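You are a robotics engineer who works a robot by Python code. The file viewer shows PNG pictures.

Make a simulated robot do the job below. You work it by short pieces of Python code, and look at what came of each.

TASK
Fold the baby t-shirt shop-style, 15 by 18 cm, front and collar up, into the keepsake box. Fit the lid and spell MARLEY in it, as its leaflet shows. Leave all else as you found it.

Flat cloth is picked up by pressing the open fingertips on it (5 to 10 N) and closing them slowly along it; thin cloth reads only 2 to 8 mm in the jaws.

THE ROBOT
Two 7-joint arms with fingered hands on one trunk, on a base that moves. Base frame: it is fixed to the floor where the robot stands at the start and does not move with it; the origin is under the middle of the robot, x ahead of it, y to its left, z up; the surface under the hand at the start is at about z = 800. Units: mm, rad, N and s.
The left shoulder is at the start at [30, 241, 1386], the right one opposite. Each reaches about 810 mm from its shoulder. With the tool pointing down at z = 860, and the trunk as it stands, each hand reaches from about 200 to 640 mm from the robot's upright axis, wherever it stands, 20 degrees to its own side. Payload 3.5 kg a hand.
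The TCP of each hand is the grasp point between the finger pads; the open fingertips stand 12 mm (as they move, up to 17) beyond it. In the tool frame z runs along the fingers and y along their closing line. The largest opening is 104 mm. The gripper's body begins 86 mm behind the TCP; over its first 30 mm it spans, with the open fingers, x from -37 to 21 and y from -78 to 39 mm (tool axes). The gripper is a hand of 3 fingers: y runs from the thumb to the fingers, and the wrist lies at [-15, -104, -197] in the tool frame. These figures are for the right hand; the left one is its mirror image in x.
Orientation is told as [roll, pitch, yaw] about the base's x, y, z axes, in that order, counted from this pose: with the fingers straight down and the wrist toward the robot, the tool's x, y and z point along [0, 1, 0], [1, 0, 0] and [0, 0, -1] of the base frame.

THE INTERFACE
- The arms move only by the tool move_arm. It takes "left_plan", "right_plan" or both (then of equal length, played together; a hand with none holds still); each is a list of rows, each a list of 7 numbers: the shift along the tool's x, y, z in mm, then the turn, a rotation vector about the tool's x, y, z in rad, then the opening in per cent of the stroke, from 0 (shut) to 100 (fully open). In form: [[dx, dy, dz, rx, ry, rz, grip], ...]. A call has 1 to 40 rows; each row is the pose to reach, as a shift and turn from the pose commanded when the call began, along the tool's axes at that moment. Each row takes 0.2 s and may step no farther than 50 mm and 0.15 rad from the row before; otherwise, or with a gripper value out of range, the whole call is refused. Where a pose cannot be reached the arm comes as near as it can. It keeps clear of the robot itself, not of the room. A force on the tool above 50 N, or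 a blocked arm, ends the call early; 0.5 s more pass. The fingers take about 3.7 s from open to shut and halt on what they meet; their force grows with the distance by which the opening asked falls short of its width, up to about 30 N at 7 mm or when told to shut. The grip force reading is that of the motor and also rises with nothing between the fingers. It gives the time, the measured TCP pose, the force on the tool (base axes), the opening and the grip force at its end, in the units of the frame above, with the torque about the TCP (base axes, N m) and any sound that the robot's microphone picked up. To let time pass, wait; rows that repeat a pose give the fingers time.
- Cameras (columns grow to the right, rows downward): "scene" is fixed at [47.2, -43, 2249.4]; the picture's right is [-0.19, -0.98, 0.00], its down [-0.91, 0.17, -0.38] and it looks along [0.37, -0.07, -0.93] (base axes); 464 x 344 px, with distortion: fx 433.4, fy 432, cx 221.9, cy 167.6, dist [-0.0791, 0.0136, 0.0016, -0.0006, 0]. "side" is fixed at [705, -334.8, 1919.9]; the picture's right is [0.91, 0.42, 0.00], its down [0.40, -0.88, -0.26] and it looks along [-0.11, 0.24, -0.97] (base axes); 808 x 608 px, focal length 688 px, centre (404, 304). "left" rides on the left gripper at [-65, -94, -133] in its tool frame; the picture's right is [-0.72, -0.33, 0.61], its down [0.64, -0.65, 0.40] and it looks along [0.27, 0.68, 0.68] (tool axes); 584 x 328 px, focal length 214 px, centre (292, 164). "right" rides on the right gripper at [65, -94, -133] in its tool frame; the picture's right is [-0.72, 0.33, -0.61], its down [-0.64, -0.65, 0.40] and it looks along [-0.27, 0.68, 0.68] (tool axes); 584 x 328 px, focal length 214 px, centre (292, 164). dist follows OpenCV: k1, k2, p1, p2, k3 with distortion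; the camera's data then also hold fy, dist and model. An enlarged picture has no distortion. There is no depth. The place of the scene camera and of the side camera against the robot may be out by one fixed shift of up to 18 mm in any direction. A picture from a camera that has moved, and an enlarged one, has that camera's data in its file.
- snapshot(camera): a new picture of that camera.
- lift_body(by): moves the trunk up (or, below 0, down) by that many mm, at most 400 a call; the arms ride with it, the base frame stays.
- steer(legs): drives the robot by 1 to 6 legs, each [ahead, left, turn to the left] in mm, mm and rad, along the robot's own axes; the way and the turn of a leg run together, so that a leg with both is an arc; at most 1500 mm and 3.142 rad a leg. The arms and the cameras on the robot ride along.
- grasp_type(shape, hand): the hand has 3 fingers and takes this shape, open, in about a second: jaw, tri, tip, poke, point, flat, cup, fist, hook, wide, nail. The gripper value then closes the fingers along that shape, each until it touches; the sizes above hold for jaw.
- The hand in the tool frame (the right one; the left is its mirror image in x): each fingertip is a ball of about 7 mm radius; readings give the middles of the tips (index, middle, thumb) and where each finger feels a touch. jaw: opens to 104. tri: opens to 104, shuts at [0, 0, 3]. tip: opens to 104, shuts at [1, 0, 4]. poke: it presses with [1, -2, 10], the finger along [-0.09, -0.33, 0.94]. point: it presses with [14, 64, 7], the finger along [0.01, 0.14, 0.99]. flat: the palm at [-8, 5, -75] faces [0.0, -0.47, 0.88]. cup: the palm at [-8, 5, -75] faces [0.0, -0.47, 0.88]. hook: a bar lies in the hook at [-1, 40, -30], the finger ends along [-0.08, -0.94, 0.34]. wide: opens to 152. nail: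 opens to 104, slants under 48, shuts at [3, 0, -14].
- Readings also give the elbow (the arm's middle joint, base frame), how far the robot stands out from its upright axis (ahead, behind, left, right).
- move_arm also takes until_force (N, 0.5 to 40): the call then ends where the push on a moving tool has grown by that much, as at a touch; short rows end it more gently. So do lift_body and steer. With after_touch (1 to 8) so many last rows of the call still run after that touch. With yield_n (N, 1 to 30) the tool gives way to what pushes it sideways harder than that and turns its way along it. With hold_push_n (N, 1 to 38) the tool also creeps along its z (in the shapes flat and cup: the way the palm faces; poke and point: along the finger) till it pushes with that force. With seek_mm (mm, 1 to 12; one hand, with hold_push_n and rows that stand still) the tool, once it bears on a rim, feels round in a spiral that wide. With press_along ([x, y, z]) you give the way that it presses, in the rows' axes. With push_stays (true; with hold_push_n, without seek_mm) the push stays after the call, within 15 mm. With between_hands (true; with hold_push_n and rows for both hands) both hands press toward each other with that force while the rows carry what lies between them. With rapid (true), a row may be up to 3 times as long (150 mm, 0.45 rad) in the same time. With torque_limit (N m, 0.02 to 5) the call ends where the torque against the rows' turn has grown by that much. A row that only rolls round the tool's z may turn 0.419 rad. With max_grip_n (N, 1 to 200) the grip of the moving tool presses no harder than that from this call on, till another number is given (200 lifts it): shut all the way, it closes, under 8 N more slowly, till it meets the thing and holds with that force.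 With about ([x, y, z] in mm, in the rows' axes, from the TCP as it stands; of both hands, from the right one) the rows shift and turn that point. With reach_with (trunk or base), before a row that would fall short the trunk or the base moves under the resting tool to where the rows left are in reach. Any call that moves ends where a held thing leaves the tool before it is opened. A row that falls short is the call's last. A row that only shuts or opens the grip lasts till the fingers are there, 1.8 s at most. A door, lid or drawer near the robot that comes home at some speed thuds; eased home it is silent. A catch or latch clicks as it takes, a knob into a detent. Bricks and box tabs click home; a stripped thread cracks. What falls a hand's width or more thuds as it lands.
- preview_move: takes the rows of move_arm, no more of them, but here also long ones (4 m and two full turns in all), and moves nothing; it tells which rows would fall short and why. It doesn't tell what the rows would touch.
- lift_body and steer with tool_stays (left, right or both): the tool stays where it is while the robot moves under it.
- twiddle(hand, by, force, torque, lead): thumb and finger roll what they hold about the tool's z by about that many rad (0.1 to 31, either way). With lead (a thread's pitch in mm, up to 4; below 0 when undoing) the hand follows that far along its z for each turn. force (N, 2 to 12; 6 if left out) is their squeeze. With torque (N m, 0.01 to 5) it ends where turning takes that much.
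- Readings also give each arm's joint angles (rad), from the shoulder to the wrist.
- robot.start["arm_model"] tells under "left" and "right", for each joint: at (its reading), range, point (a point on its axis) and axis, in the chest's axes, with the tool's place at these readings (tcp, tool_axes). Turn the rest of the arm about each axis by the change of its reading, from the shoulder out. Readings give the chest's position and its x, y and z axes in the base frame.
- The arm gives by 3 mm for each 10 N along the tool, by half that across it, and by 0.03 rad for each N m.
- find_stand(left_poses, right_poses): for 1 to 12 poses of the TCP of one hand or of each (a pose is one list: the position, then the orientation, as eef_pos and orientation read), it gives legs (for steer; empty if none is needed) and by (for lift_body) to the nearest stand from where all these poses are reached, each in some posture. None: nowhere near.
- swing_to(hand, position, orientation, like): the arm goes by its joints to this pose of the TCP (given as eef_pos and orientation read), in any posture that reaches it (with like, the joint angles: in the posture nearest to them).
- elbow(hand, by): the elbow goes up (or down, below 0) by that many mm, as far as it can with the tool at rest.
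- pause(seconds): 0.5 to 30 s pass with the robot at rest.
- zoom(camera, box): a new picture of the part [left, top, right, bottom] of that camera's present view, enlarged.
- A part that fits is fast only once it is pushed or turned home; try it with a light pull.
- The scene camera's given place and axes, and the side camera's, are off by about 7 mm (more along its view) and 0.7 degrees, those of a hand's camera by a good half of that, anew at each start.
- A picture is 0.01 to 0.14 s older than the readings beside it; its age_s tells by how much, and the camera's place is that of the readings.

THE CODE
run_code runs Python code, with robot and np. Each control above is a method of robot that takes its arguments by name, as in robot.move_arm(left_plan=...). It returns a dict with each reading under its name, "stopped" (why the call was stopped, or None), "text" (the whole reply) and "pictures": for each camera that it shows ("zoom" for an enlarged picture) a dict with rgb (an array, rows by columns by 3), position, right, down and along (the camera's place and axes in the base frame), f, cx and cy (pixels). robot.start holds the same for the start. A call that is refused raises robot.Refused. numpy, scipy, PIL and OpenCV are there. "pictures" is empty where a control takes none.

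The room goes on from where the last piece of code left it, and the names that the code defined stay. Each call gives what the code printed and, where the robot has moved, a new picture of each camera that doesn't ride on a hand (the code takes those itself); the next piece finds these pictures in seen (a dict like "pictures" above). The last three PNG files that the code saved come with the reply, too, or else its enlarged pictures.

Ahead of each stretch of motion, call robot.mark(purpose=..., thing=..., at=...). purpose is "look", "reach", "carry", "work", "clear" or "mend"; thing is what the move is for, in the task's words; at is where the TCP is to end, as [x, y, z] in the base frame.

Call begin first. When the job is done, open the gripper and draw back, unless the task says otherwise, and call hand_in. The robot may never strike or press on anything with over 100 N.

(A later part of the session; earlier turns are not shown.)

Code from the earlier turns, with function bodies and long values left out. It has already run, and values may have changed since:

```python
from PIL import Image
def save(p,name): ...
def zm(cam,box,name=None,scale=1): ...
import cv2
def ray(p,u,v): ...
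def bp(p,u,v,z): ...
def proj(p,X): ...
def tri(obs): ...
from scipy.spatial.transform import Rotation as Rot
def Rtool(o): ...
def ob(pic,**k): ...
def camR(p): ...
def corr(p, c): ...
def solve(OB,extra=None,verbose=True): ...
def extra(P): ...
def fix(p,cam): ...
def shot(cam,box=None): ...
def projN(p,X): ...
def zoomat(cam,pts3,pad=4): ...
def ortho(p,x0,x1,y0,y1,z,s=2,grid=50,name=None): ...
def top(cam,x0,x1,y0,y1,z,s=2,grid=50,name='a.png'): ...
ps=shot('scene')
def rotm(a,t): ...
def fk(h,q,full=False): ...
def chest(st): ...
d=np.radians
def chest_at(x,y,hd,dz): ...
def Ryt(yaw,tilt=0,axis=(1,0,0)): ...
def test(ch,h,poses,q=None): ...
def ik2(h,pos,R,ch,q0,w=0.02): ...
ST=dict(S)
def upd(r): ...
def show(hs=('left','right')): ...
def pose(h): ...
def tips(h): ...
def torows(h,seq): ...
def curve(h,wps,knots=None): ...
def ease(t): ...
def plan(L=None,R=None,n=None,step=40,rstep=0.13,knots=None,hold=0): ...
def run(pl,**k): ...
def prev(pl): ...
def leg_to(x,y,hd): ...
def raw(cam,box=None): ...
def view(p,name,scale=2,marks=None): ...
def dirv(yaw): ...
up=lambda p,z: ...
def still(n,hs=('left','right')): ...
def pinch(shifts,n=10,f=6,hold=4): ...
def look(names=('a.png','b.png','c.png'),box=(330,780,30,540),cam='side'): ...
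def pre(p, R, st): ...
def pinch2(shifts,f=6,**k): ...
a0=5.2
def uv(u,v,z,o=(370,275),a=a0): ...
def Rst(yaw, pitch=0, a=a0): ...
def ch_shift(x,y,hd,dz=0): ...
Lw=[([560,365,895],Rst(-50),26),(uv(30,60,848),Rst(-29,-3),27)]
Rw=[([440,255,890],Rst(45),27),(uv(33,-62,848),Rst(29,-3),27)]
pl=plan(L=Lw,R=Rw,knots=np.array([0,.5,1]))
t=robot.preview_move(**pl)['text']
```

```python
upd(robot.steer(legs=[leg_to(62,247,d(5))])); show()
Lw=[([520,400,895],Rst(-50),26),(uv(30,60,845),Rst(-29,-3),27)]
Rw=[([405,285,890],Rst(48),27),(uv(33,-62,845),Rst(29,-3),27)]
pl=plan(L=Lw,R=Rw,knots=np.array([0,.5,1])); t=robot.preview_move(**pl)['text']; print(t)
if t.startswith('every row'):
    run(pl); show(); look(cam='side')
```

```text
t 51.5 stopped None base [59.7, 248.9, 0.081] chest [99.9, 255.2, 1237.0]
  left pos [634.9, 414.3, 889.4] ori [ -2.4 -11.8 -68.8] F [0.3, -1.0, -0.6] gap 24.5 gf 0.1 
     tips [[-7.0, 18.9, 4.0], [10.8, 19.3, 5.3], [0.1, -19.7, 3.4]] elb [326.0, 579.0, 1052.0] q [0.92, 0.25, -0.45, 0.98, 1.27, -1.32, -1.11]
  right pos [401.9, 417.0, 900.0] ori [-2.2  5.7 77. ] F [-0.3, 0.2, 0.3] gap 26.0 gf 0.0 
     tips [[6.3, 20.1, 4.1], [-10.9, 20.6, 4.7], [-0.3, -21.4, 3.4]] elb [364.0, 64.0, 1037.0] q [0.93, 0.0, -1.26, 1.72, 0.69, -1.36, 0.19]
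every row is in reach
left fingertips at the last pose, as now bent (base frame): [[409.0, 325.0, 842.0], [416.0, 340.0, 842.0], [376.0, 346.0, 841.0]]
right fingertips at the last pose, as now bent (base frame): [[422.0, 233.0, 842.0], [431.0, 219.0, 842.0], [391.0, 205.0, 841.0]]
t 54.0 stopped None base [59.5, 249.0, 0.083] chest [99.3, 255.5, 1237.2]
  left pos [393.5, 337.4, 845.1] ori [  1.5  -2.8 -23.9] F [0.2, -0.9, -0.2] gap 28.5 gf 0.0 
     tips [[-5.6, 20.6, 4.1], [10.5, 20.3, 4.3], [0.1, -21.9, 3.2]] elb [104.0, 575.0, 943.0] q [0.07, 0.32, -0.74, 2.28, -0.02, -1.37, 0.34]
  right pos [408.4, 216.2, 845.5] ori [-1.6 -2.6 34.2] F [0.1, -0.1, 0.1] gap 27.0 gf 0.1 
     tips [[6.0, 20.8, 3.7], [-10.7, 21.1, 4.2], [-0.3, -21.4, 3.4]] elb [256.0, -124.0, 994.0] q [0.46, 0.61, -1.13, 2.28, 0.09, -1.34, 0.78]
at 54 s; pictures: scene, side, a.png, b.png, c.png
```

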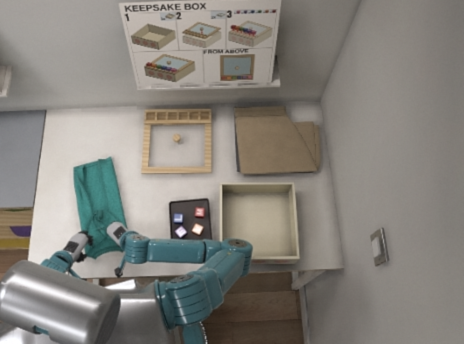

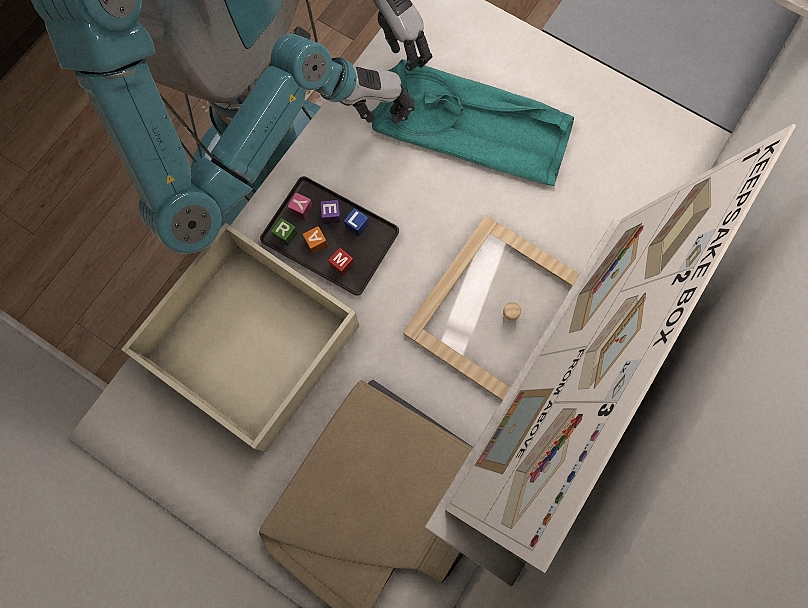

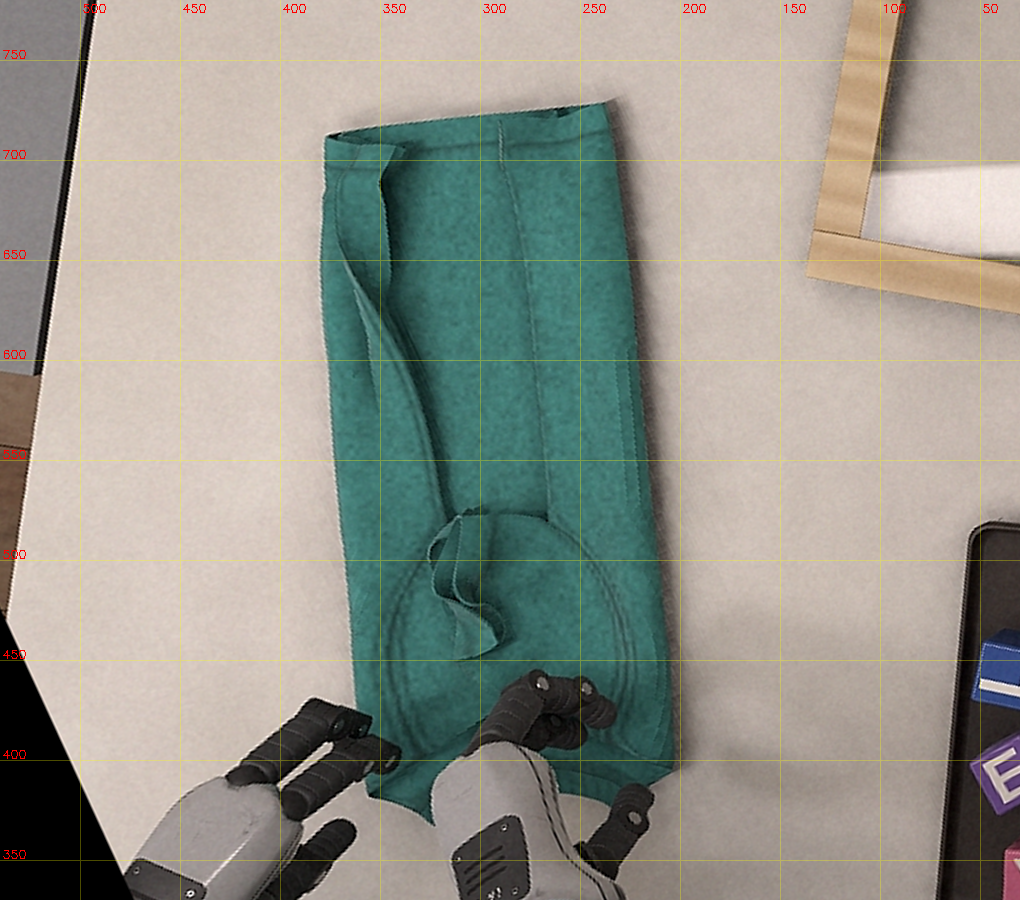

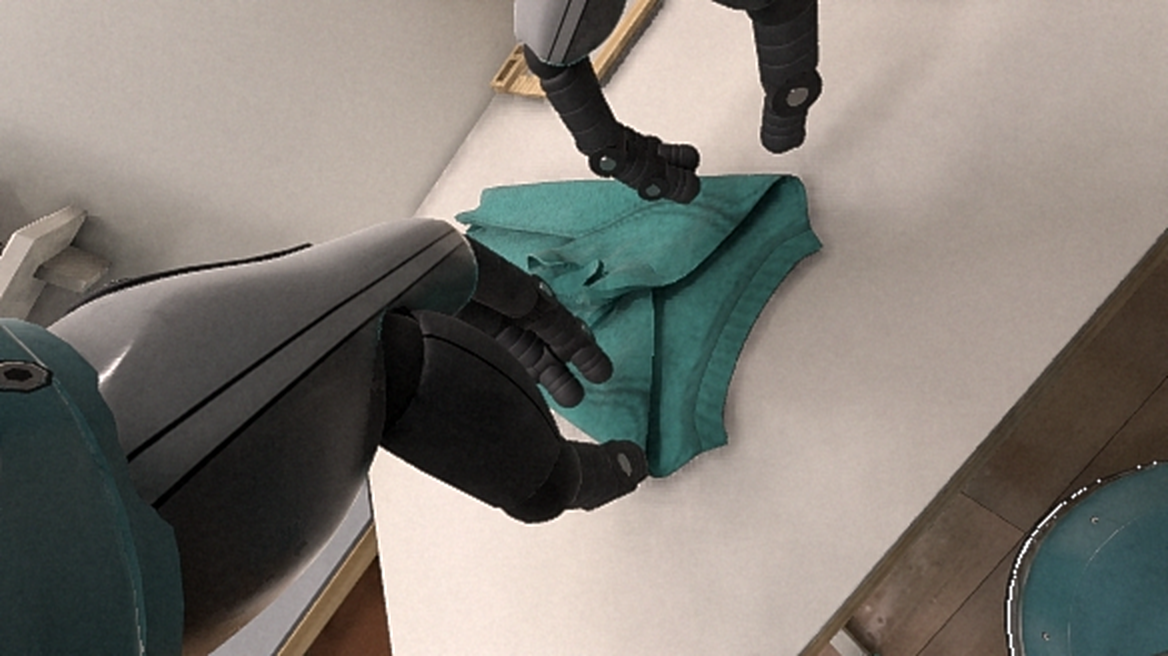

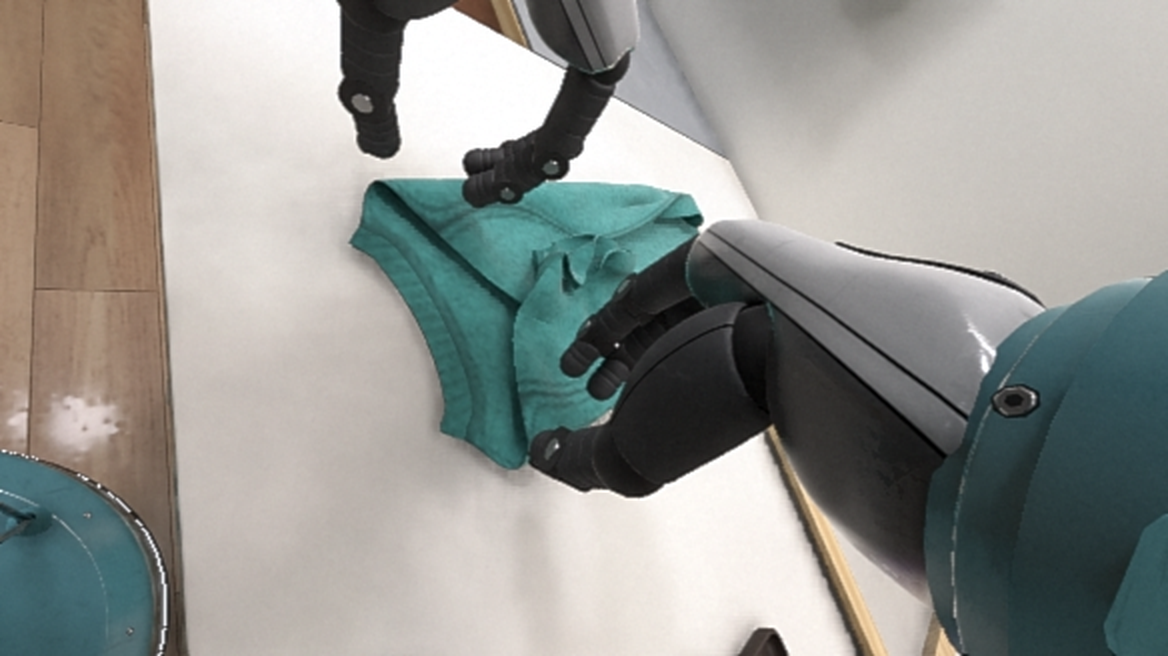

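```python
def omark(p,box,z,s,marks,name,grid=20):
    x0,x1,y0,y1=box
    ortho(p,x0,x1,y0,y1,z,s,grid,name); im=np.array(Image.open(name))
    for X in marks: cv2.circle(im,(int((y1-X[1])*s),int((x1-X[0])*s)),int(7*s),(255,60,60),1)
    Image.fromarray(im).save(name)
mk=list(tips('left'))+list(tips('right'))
B=(350,470,180,370)
for c,n in(('left','a.png'),('right','b.png')):
    omark(zoomat(c,[[x,y,803] for x in B[:2] for y in B[2:]]),B,803.5,5,mk,n)
```

```text
at 54 s; pictures: a.png, b.png
```

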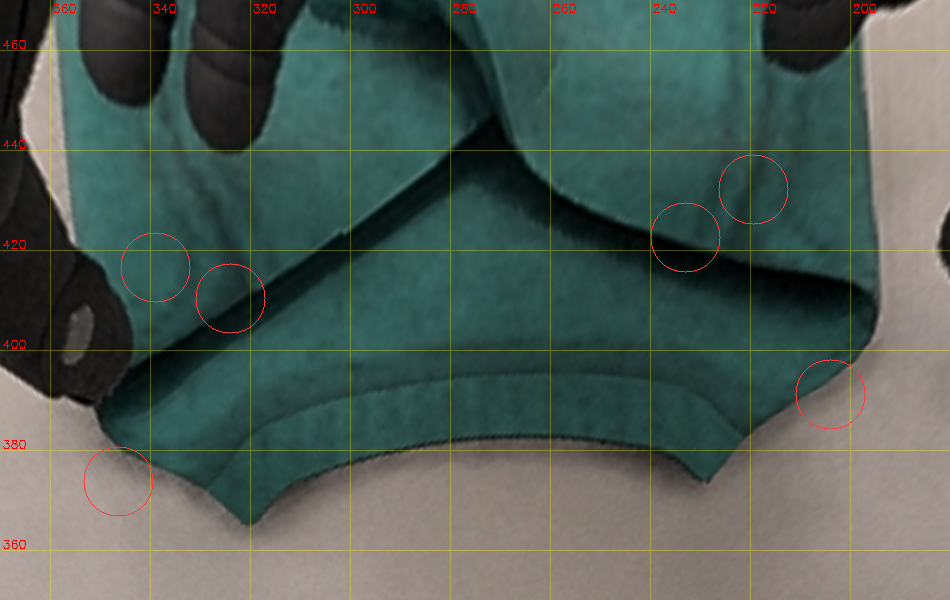

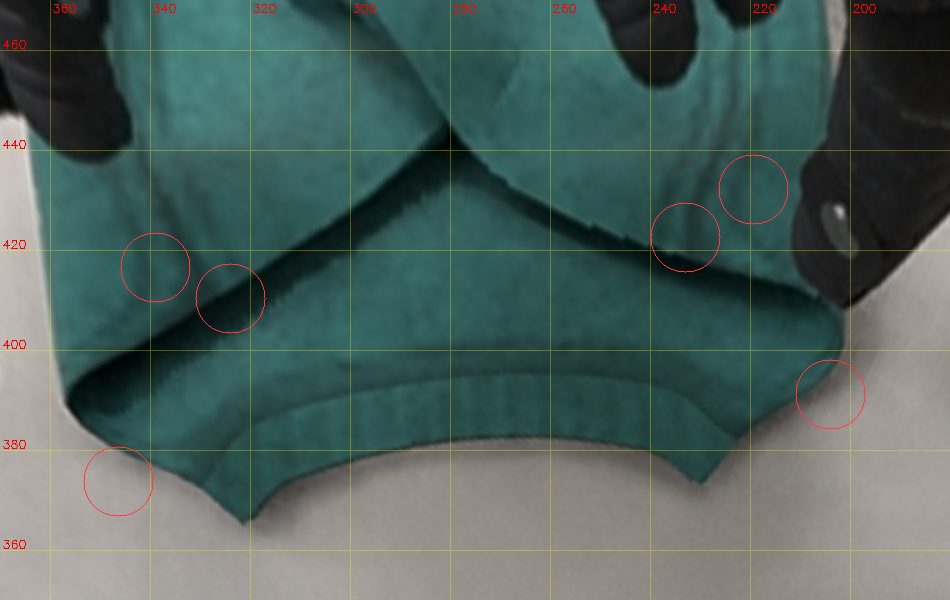

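```python
gL=np.array([399.5,335.5,0]); gR=np.array([410.4,219.2,0])
robot.mark(purpose='reach',thing='baby t-shirt',at=[399.5,335.5,815])
run(plan(L=[(up(gL,820),Rst(-29,-3),27)],R=[(up(gR,820),Rst(29,-3),27)],n=3))
r=run(still(4),hold_push_n=7); show()
print(tips('left'),tips('right'))
robot.mark(purpose='work',thing='baby t-shirt',at=[411,330,814])
r=pinch2({'left':13,'right':13},f=7); show()
print(tips('left'),tips('right'))
look(cam='side')
```

```text
t 56.3 stopped None base [59.5, 249.0, 0.083] chest [98.3, 255.3, 1237.3]
  left pos [400.3, 335.2, 813.7] ori [  1.4  -3.1 -23.9] F [-0.5, -0.9, 7.2] gap 28.0 gf 0.1 
     tips [[-6.4, 19.4, 3.5], [10.5, 20.3, 4.3], [0.1, -21.9, 3.2]] elb [99.0, 576.0, 943.0] q [0.06, 0.33, -0.74, 2.17, -0.04, -1.24, 0.34]
  right pos [410.4, 220.6, 813.6] ori [-1.3 -3.1 34.3] F [-0.8, -1.5, 8.2] gap 26.5 gf 0.1 
     tips [[6.3, 20.1, 4.2], [-10.7, 21.1, 4.2], [-0.6, -22.5, 3.1]] elb [245.1, -122.0, 988.0] q [0.42, 0.6, -1.15, 2.17, 0.03, -1.22, 0.79]
[[415.6 321.5 811.1]
 [423.3 336.6 810.8]
 [380.5 344.1 809.3]] [[423.7 237.2 810.3]
 [434.1 223.7 810.8]
 [392.4 207.5 809.3]]
t 58.7 stopped None base [59.5, 249.0, 0.083] chest [98.3, 255.4, 1237.3]
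  left pos [412.9, 331.0, 813.9] ori [  1.4  -3.1 -23.8] F [-0.1, -0.2, 9.0] gap 3.2 gf 30.2 
     tips [[-5.8, 7.5, 4.6], [10.5, 4.3, 1.8], [-3.5, -5.4, 1.2]] elb [110.0, 569.0, 941.0] q [0.09, 0.3, -0.74, 2.13, -0.02, -1.25, 0.33]
  right pos [421.6, 227.6, 813.2] ori [-1.3 -3.2 34.3] F [-0.6, -0.7, 7.5] gap 3.8 gf 29.4 
     tips [[6.9, 5.7, 2.6], [-11.5, 8.7, 3.0], [-0.7, -1.4, -0.1]] elb [252.0, -113.0, 986.0] q [0.44, 0.57, -1.14, 2.13, 0.05, -1.22, 0.78]
[[417.7 322.7 809.6]
 [421.2 338.9 812.6]
 [406.6 330.  812.3]] [[422.6 236.5 810.8]
 [435.4 223.  811. ]
 [420.8 226.2 813.2]]
at 60 s; pictures: scene, side, a.png, b.png, c.png
```

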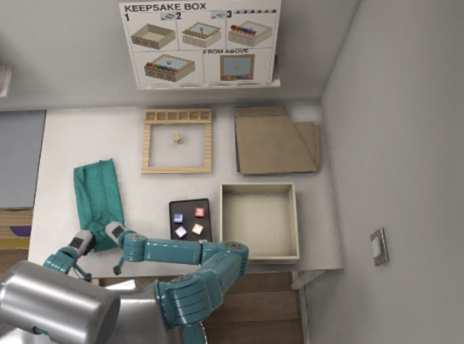

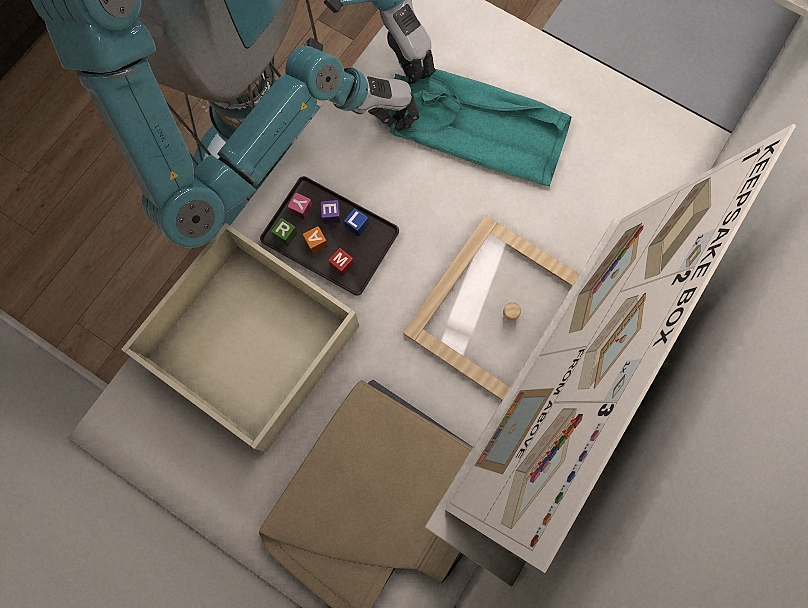

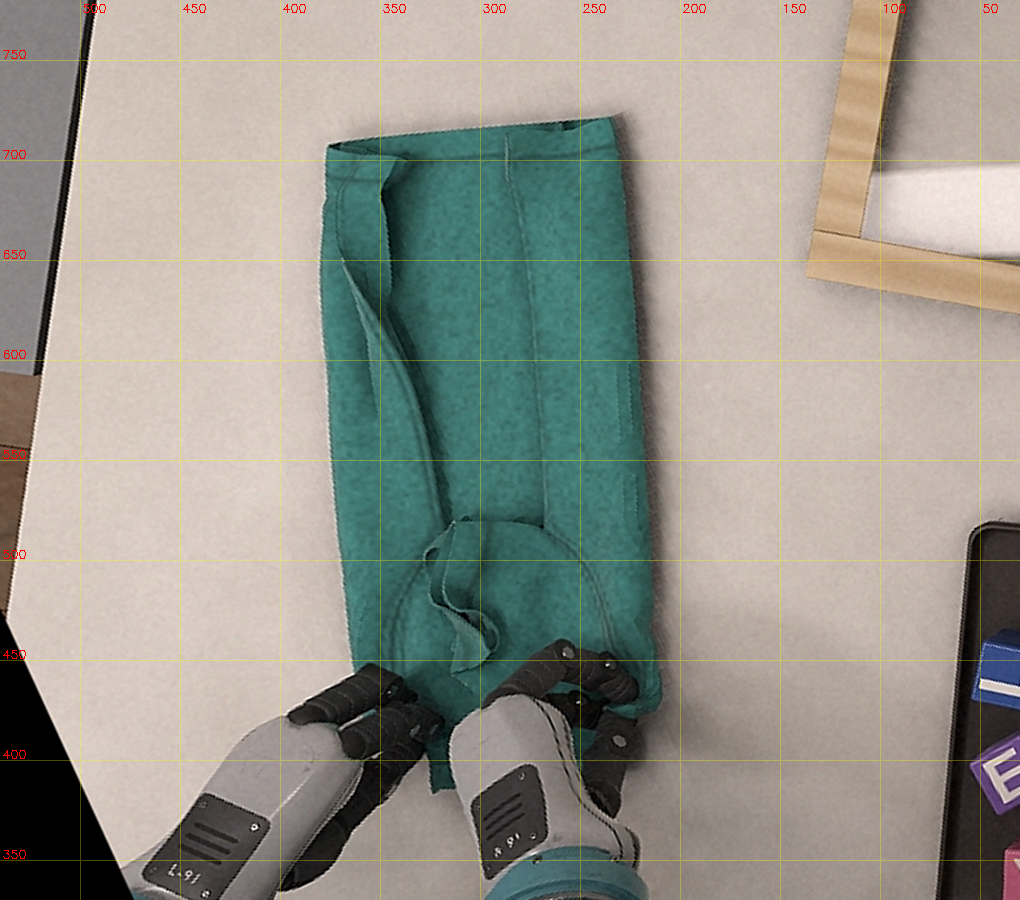

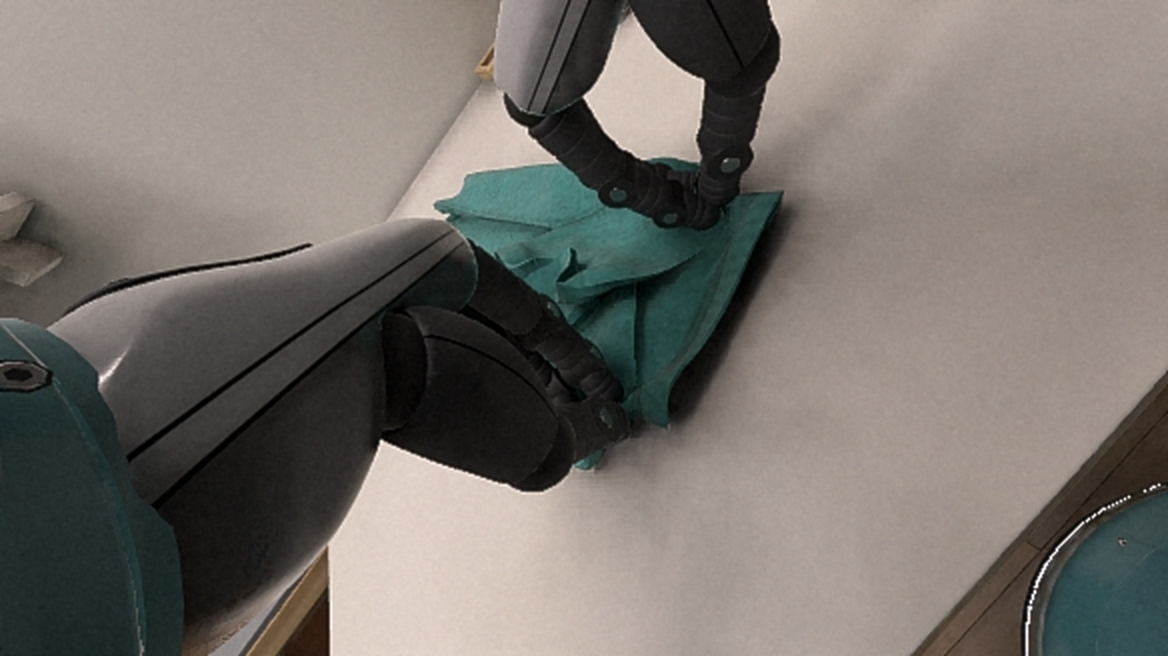

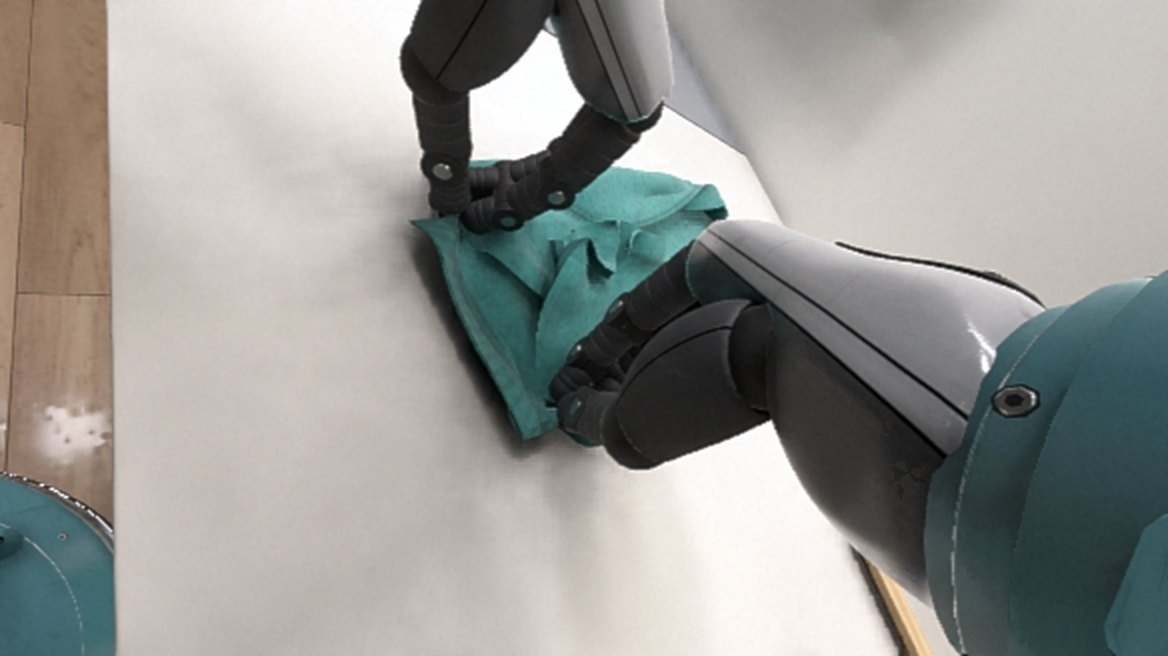

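```python
path=[(66,858,-1),(120,895,2),(180,908,5),(245,886,8),(304,836,10)]
Lw=[(uv(u,52.5,z),Rst(-29,p),0) for u,z,p in path]; Rw=[(uv(u,-52.5,z),Rst(29,p),0) for u,z,p in path]
pl=plan(L=Lw,R=Rw,n=22); t=robot.preview_move(**pl)['text']; print(t)
if t.startswith('every row'):
    robot.mark(purpose='work',thing='baby t-shirt',at=[float(x) for x in Lw[-1][0]])
    run(pl); show(); look(cam='side')
```

```text
every row is in reach
left fingertips at the last pose, as now bent (base frame): [[672.0, 346.0, 825.0], [674.0, 363.0, 827.0], [662.0, 354.0, 830.0]]
right fingertips at the last pose, as now bent (base frame): [[679.0, 257.0, 827.0], [690.0, 245.0, 825.0], [677.0, 246.0, 830.0]]
t 64.9 stopped None base [59.5, 249.0, 0.083] chest [99.1, 255.2, 1237.1]
  left pos [667.0, 354.6, 830.6] ori [ -4.9   9.1 -24.4] F [-1.6, -2.0, 1.9] gap 0.0 gf 30.2 
     tips [[-5.8, 7.5, 4.6], [10.9, 1.9, 1.3], [-2.2, -3.7, 1.3]] elb [351.0, 504.0, 1068.0] q [1.02, 0.02, -0.72, 0.78, 0.65, -1.08, -0.03]
  right pos [677.2, 249.3, 830.0] ori [ 5.   9.1 34.3] F [-0.4, -0.9, 2.0] gap 2.0 gf 30.0 
     tips [[5.9, 4.9, 3.2], [-10.8, 8.9, 3.9], [-1.7, -2.1, -0.2]] elb [398.0, 40.0, 1078.0] q [1.07, 0.07, -0.9, 0.78, 0.81, -1.02, 0.02]
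at 66 s; pictures: scene, side, a.png, b.png, c.png
```

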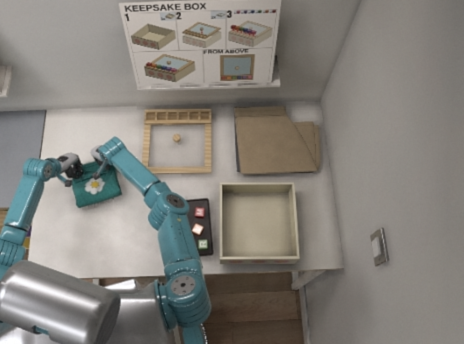

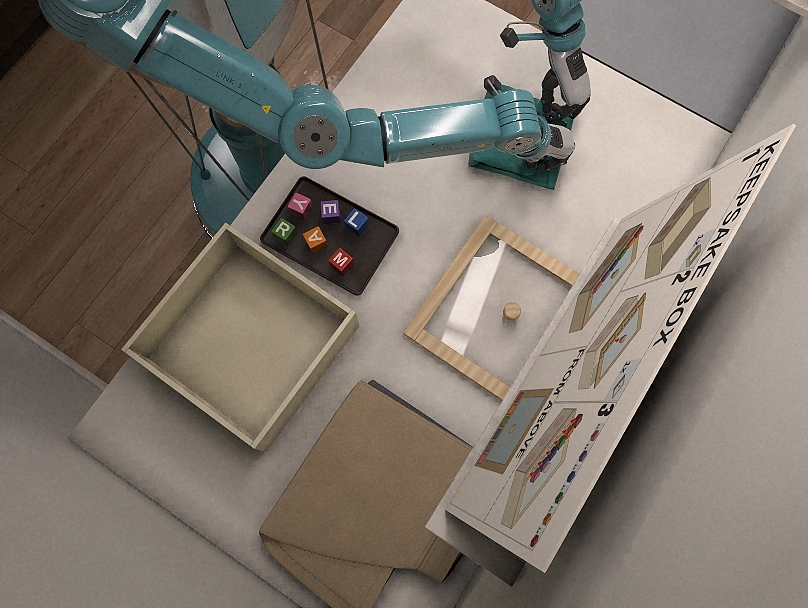

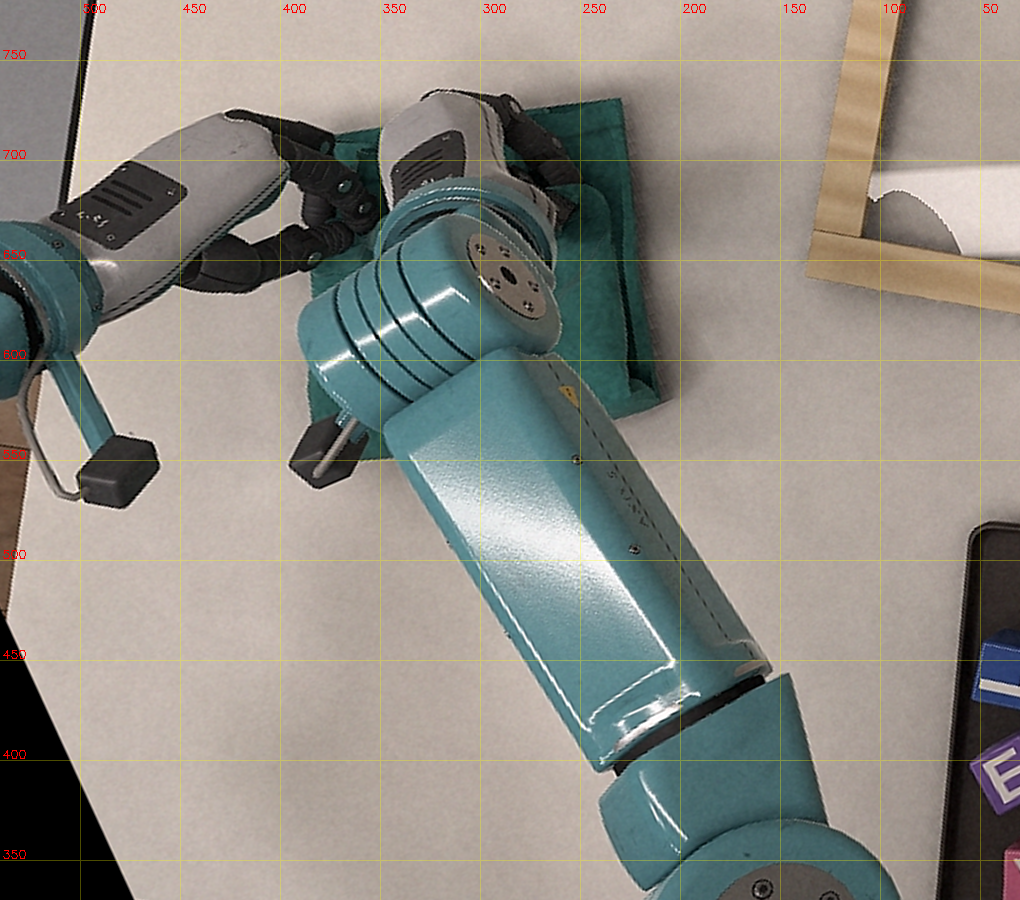

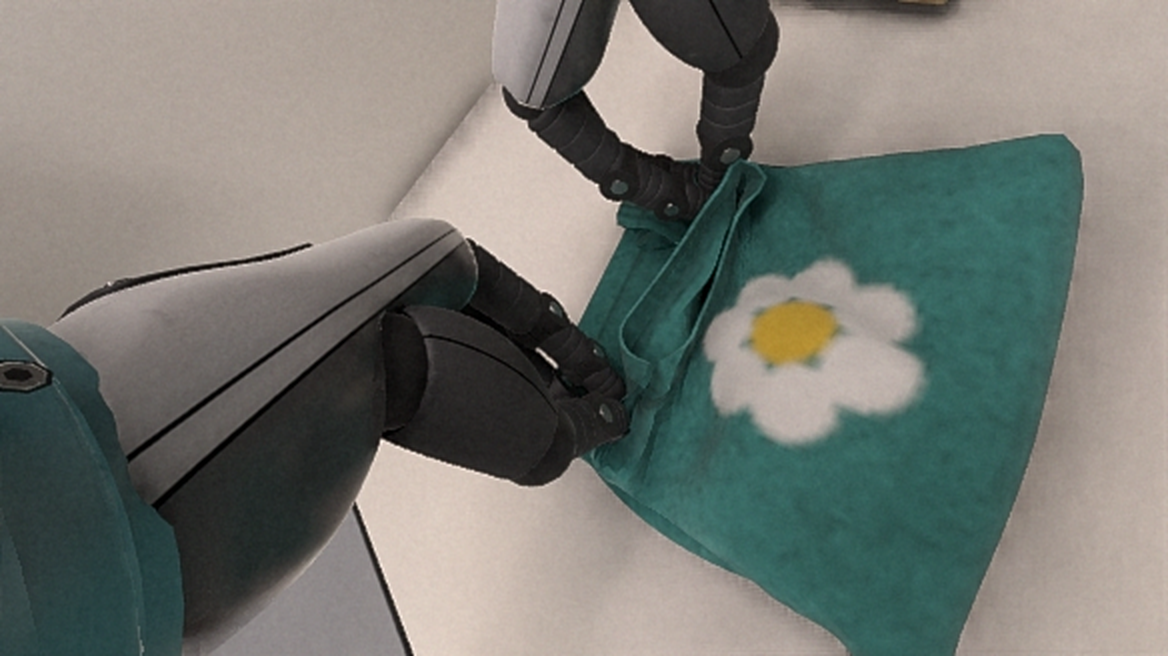

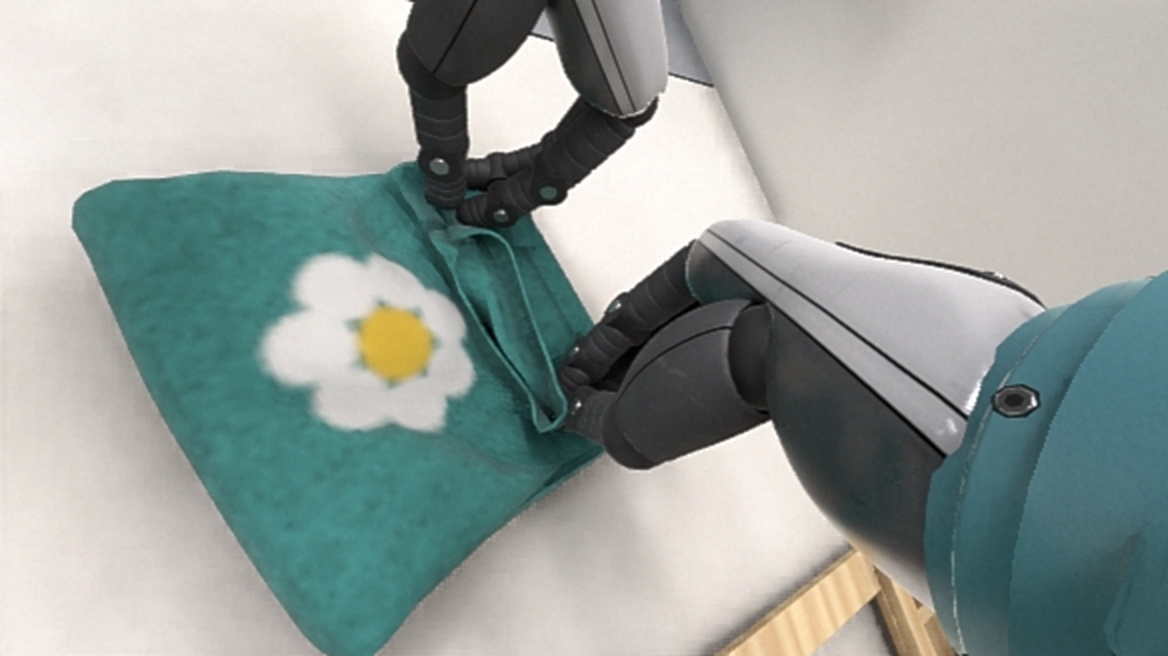

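```python
B=(520,760,180,420)
for c,n in(('left','a.png'),('right','b.png')):
    ortho(shot(c),*B,812,3.5,20,n)
top('scene',*B,812,3.5,20,'c.png')
```

```text
at 66 s; pictures: a.png, b.png, c.png
```

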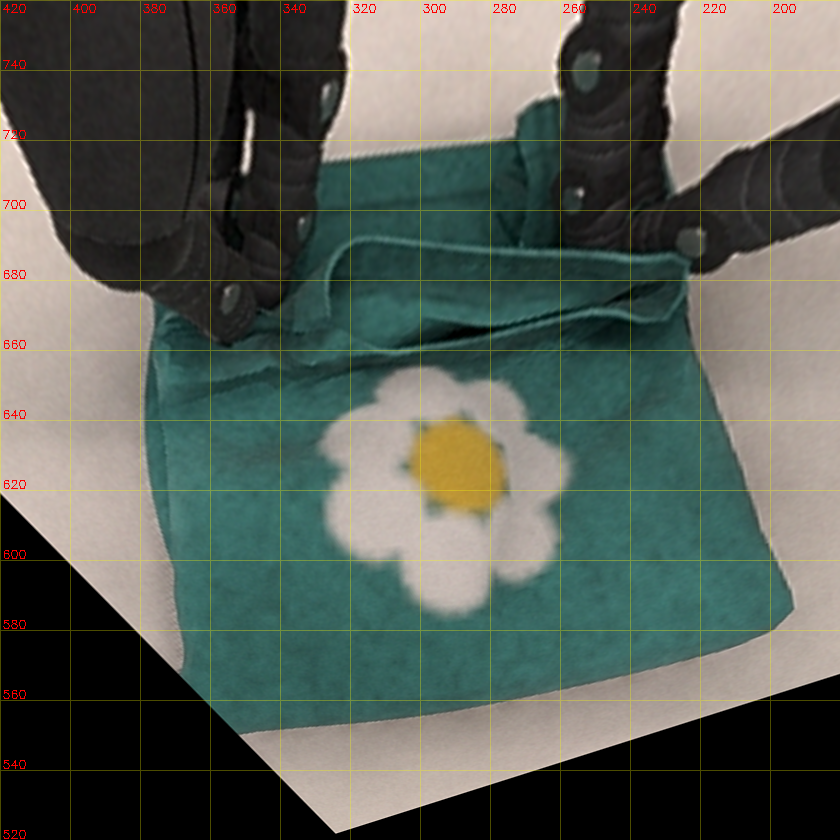

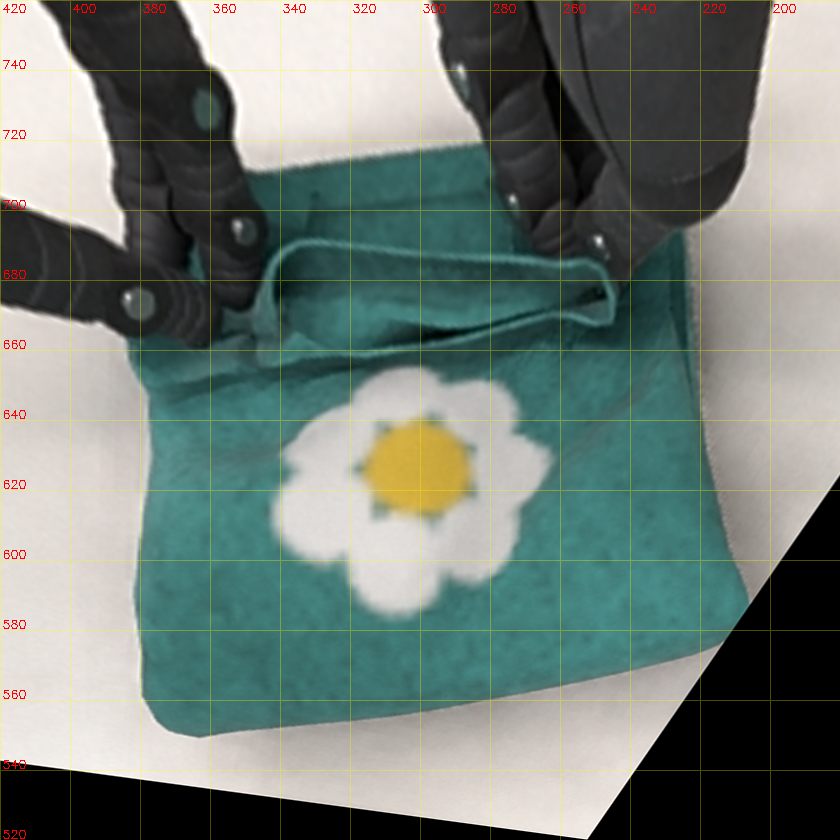

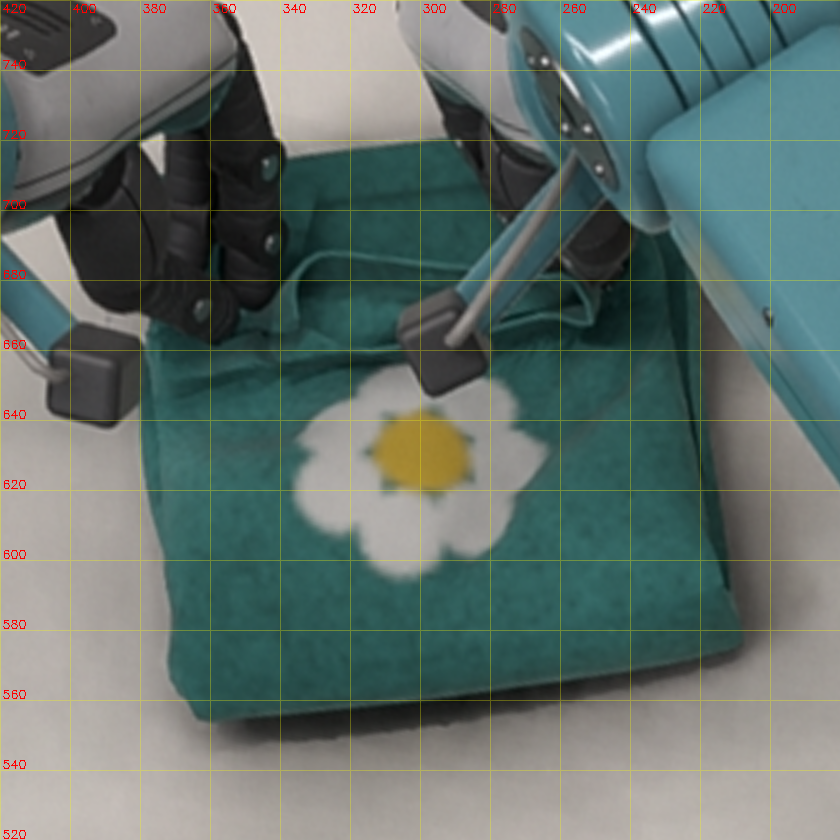

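```python
path=[(306,831,9,20),(330,830,4,22),(368,834,-5,24)]
Lw=[(uv(u,52.5,z),Rst(-29,p),g) for u,z,p,g in path]; Rw=[(uv(u,-52.5,z),Rst(29,p),g) for u,z,p,g in path]
pl=plan(L=Lw,R=Rw,n=14,knots=np.array([0,.35,.65,1])); t=robot.preview_move(**pl)['text']; print(t)
if t.startswith('every row'):
    robot.mark(purpose='clear',thing='baby t-shirt',at=[float(x) for x in Lw[-1][0]])
    run(pl); show(); look(cam='scene',box=(500,780,160,440))
```

```text
every row is in reach
left fingertips at the last pose, as now bent (base frame): [[737.0, 351.0, 829.0], [739.0, 370.0, 833.0], [728.0, 360.0, 832.0]]
right fingertips at the last pose, as now bent (base frame): [[743.0, 264.0, 831.0], [756.0, 252.0, 831.0], [741.0, 253.0, 834.0]]
t 69.2 stopped None base [59.5, 249.0, 0.083] chest [99.3, 255.5, 1236.3]
  left pos [732.0, 361.2, 832.8] ori [  2.3  -3.8 -23.6] F [-0.5, -2.1, -0.2] gap 24.8 gf 0.0 
     tips [[-6.3, 18.4, 4.7], [10.7, 18.4, 3.8], [0.1, -19.3, 3.0]] elb [366.0, 487.0, 1091.0] q [1.12, -0.04, -0.83, 0.52, 0.7, -0.69, -0.1]
  right pos [741.0, 256.5, 833.7] ori [-2.5 -4.2 34.4] F [-0.1, -0.3, -1.0] gap 26.0 gf 0.1 
     tips [[6.5, 19.4, 3.6], [-11.0, 18.9, 3.4], [-0.3, -21.3, 2.8]] elb [402.0, 67.0, 1091.0] q [1.12, -0.02, -0.89, 0.54, 0.76, -0.68, -0.11]
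at 69 s; pictures: scene, side, a.png, b.png, c.png
```

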